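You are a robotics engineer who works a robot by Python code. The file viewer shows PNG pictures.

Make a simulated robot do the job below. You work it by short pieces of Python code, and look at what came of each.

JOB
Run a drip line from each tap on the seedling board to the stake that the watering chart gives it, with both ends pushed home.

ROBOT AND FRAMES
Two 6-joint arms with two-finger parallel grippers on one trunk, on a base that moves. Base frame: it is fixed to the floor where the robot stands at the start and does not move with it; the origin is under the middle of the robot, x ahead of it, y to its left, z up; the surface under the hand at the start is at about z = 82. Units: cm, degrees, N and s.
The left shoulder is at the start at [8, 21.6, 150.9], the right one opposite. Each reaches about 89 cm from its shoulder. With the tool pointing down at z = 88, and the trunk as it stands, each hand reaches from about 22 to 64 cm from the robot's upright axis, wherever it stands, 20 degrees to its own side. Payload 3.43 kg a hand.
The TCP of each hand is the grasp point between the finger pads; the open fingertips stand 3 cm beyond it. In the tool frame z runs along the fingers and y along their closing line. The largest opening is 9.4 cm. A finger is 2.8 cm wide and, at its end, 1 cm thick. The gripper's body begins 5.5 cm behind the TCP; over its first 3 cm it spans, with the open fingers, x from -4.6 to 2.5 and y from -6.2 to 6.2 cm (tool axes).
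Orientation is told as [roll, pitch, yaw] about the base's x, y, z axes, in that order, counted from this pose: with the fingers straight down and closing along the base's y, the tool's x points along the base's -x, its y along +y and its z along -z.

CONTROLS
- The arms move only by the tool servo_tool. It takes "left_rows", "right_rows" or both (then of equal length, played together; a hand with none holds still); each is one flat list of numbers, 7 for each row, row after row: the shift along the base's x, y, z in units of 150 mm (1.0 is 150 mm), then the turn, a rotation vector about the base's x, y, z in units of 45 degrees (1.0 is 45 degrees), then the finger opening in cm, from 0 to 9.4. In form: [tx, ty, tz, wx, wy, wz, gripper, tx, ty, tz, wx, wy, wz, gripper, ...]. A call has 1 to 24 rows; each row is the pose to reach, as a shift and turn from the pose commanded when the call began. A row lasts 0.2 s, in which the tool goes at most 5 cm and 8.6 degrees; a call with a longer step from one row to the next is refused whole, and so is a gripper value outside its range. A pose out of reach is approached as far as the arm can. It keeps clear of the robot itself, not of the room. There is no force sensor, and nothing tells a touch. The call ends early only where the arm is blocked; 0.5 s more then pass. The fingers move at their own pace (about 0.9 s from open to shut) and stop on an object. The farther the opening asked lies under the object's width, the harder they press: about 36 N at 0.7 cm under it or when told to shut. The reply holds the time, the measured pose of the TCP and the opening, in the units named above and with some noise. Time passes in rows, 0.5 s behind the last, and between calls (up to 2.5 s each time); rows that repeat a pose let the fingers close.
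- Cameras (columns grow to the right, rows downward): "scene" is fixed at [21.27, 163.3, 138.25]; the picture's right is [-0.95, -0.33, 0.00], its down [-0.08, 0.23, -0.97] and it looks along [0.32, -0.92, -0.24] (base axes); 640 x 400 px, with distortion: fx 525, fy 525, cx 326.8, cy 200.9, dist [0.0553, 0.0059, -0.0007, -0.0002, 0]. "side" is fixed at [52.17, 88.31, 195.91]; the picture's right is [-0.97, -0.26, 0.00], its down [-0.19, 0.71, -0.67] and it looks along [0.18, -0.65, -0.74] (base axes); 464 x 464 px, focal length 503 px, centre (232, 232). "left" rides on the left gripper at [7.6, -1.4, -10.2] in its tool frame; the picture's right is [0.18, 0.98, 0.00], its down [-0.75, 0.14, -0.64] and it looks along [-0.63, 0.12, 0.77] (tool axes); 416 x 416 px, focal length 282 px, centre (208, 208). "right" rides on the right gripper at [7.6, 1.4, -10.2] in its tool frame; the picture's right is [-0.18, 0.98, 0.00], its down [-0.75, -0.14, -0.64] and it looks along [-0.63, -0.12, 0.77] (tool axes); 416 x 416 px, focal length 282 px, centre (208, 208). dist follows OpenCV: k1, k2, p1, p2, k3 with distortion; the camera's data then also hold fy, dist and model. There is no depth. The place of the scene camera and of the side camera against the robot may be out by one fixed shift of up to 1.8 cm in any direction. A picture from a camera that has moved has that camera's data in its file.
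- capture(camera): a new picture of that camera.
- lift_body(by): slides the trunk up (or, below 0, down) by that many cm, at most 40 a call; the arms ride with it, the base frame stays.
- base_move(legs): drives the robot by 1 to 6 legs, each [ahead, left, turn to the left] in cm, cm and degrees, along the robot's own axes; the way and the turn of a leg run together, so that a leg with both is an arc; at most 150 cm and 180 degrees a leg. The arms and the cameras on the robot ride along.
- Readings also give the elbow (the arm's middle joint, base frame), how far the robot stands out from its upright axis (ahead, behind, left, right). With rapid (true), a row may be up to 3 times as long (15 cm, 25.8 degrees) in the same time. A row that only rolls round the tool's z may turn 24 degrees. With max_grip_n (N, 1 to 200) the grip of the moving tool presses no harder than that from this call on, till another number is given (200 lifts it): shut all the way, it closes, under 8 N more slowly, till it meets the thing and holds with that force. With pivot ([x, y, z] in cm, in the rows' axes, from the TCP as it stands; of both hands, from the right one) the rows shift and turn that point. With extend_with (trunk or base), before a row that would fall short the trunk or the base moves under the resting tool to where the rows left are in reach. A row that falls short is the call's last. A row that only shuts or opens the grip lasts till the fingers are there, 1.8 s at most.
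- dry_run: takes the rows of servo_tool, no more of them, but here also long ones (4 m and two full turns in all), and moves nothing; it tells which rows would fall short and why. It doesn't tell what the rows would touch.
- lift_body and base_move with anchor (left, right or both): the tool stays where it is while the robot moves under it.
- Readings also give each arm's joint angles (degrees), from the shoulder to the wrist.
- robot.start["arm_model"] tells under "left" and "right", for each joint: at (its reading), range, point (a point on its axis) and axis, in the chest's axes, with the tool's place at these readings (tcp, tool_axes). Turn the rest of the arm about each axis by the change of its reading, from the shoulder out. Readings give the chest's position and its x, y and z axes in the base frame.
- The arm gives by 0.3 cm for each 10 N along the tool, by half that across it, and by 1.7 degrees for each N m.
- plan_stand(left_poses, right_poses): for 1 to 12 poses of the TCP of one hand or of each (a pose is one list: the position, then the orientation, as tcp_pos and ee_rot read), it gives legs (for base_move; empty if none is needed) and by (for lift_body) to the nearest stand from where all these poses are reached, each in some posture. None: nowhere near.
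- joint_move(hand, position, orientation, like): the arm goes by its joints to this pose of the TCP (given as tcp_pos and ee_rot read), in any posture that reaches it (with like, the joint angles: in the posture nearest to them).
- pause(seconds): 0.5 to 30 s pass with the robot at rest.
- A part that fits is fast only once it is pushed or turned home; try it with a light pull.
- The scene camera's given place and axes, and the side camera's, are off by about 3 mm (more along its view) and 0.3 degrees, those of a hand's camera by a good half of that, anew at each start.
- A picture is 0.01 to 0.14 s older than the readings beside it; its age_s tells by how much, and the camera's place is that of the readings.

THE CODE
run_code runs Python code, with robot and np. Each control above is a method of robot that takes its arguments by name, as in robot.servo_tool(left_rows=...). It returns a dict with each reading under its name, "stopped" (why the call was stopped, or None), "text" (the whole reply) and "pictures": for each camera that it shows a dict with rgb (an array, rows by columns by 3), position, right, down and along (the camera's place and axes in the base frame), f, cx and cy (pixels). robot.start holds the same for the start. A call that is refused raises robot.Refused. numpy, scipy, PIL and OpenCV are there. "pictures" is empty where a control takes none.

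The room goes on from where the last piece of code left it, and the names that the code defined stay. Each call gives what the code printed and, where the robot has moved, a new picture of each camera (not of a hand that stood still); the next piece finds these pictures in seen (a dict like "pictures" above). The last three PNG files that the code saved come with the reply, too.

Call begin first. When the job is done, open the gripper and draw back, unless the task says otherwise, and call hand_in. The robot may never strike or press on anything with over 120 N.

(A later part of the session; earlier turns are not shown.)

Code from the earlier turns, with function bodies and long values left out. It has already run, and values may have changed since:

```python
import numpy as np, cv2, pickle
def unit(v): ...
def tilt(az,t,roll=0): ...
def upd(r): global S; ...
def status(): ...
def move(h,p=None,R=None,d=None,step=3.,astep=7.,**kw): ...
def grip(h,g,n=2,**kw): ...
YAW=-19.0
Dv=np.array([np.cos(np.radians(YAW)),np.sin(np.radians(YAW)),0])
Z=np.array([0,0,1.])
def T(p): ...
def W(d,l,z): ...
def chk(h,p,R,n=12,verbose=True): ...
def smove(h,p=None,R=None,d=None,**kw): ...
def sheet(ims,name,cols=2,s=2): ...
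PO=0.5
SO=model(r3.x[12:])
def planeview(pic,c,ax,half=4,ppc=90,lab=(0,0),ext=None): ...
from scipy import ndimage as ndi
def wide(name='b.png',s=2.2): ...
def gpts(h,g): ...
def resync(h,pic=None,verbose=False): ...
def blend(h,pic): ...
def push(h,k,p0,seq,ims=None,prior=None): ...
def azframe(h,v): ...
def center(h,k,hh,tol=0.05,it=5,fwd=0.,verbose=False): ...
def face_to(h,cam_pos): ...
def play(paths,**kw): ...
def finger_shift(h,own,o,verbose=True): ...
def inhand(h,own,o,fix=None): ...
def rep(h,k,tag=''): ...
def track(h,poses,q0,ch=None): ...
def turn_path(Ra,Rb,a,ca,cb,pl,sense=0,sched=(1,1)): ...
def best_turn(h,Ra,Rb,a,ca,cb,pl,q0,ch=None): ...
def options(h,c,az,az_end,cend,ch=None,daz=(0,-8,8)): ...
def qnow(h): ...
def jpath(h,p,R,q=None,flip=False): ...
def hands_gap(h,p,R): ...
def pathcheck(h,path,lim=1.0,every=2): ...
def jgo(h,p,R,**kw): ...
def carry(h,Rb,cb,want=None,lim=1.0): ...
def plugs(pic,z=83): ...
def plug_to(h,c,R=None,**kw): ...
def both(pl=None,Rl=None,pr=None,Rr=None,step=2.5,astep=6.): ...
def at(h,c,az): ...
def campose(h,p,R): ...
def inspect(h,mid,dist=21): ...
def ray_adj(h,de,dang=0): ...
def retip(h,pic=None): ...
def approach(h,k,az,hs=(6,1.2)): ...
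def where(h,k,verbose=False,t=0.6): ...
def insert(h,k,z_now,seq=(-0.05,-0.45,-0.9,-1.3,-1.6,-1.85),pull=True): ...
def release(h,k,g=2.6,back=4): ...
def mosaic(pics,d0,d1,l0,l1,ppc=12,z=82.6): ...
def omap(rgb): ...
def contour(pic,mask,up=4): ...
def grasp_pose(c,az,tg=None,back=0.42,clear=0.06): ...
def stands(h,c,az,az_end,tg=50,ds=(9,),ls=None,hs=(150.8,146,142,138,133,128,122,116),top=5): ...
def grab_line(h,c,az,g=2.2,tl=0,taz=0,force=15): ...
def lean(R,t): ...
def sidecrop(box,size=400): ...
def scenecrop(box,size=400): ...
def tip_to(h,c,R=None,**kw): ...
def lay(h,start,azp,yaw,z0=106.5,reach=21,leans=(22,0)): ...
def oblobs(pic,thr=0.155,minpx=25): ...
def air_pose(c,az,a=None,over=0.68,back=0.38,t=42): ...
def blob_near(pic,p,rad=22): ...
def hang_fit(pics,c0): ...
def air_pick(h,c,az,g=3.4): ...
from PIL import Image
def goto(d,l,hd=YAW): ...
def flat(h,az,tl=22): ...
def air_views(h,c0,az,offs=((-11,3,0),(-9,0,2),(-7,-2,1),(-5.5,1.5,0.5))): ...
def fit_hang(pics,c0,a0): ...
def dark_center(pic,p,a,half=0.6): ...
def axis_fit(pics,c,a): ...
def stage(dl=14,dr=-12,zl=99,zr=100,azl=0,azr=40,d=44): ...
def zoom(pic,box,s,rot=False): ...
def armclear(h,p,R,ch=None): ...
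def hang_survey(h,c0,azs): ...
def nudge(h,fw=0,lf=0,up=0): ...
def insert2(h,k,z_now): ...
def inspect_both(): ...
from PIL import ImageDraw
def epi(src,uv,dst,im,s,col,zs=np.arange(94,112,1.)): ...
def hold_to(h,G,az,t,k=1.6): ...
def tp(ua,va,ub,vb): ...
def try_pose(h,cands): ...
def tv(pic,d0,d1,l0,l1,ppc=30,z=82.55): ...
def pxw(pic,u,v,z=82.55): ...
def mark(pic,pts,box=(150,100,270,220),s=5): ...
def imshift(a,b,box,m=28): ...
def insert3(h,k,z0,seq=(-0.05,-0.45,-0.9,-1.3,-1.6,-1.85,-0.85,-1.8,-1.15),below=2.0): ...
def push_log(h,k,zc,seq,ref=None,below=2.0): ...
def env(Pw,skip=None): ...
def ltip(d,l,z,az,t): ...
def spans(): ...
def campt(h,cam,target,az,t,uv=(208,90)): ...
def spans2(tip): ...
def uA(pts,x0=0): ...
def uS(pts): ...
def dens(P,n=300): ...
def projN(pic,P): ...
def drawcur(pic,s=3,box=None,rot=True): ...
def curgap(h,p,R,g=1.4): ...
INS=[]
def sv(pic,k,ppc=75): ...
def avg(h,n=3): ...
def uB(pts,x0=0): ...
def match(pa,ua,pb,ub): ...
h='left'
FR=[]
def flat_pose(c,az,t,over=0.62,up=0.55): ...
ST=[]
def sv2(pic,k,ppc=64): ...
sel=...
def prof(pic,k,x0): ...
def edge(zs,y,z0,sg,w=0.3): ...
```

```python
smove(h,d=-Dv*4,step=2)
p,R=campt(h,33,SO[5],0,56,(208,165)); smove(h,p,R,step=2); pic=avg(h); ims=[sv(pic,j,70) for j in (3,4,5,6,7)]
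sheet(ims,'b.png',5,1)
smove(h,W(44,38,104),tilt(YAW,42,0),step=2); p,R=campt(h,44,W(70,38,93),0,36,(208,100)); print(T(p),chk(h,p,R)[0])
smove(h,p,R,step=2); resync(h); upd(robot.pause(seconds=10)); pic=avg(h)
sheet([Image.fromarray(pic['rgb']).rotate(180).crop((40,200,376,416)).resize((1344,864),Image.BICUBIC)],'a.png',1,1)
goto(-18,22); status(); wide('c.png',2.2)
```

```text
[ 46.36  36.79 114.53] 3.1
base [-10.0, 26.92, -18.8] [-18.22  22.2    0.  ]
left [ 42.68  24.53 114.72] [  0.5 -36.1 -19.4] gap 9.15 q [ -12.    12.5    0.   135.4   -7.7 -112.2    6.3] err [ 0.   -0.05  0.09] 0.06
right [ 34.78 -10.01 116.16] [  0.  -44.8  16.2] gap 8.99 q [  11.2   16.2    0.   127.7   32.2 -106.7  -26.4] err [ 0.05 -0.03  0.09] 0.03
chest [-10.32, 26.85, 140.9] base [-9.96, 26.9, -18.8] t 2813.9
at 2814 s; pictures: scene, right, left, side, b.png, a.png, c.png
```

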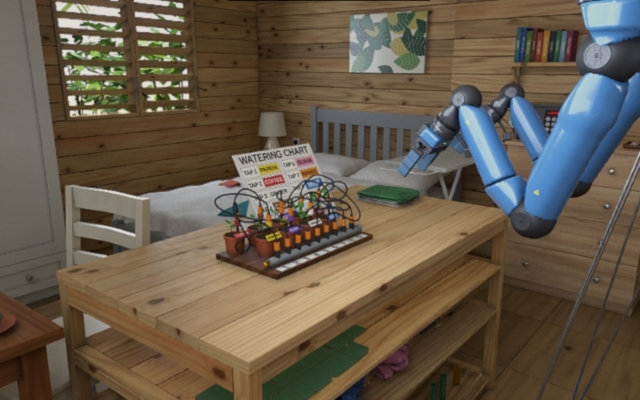

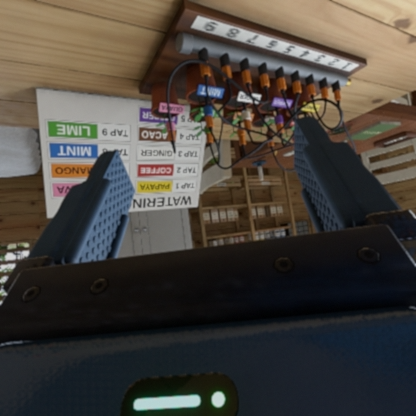

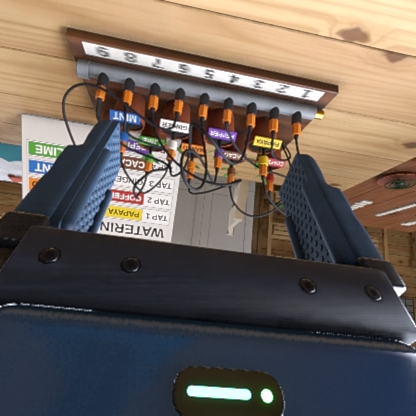

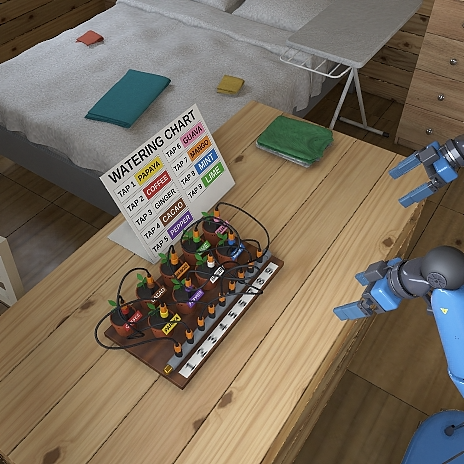

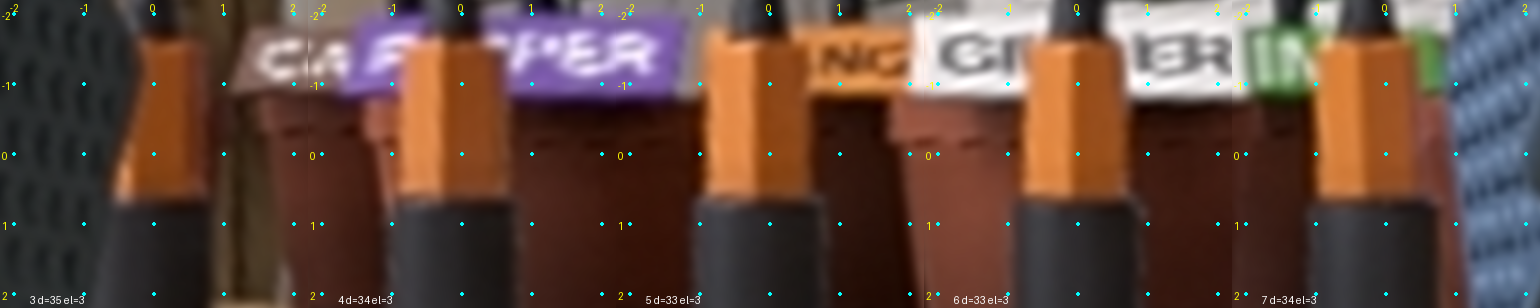

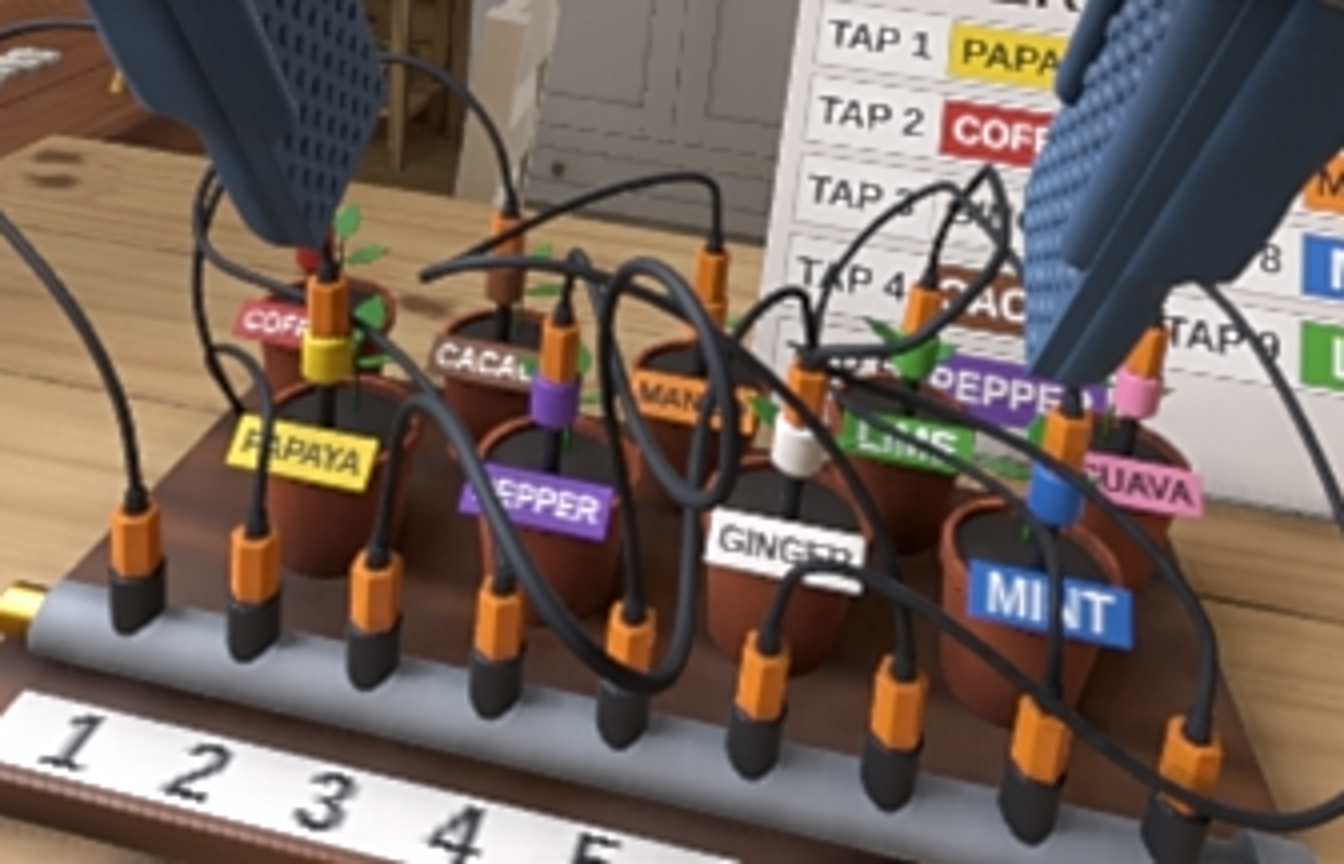

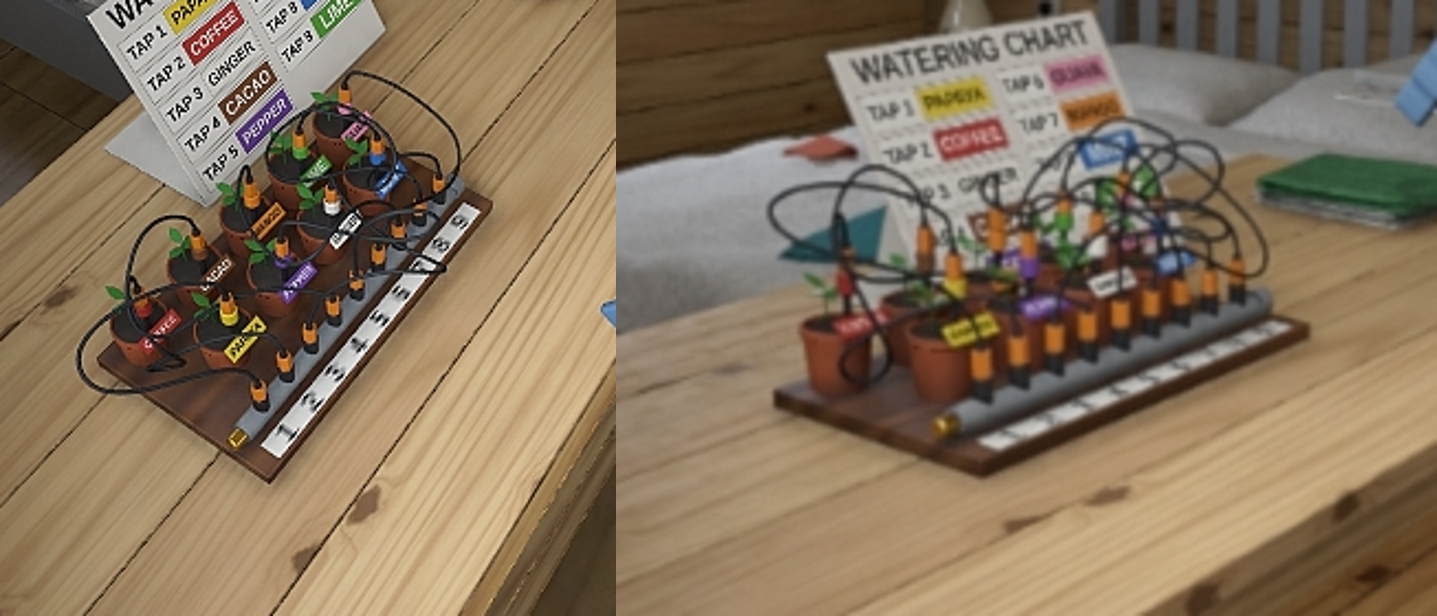

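Request:
hand_in()

```text
Handed in.
```

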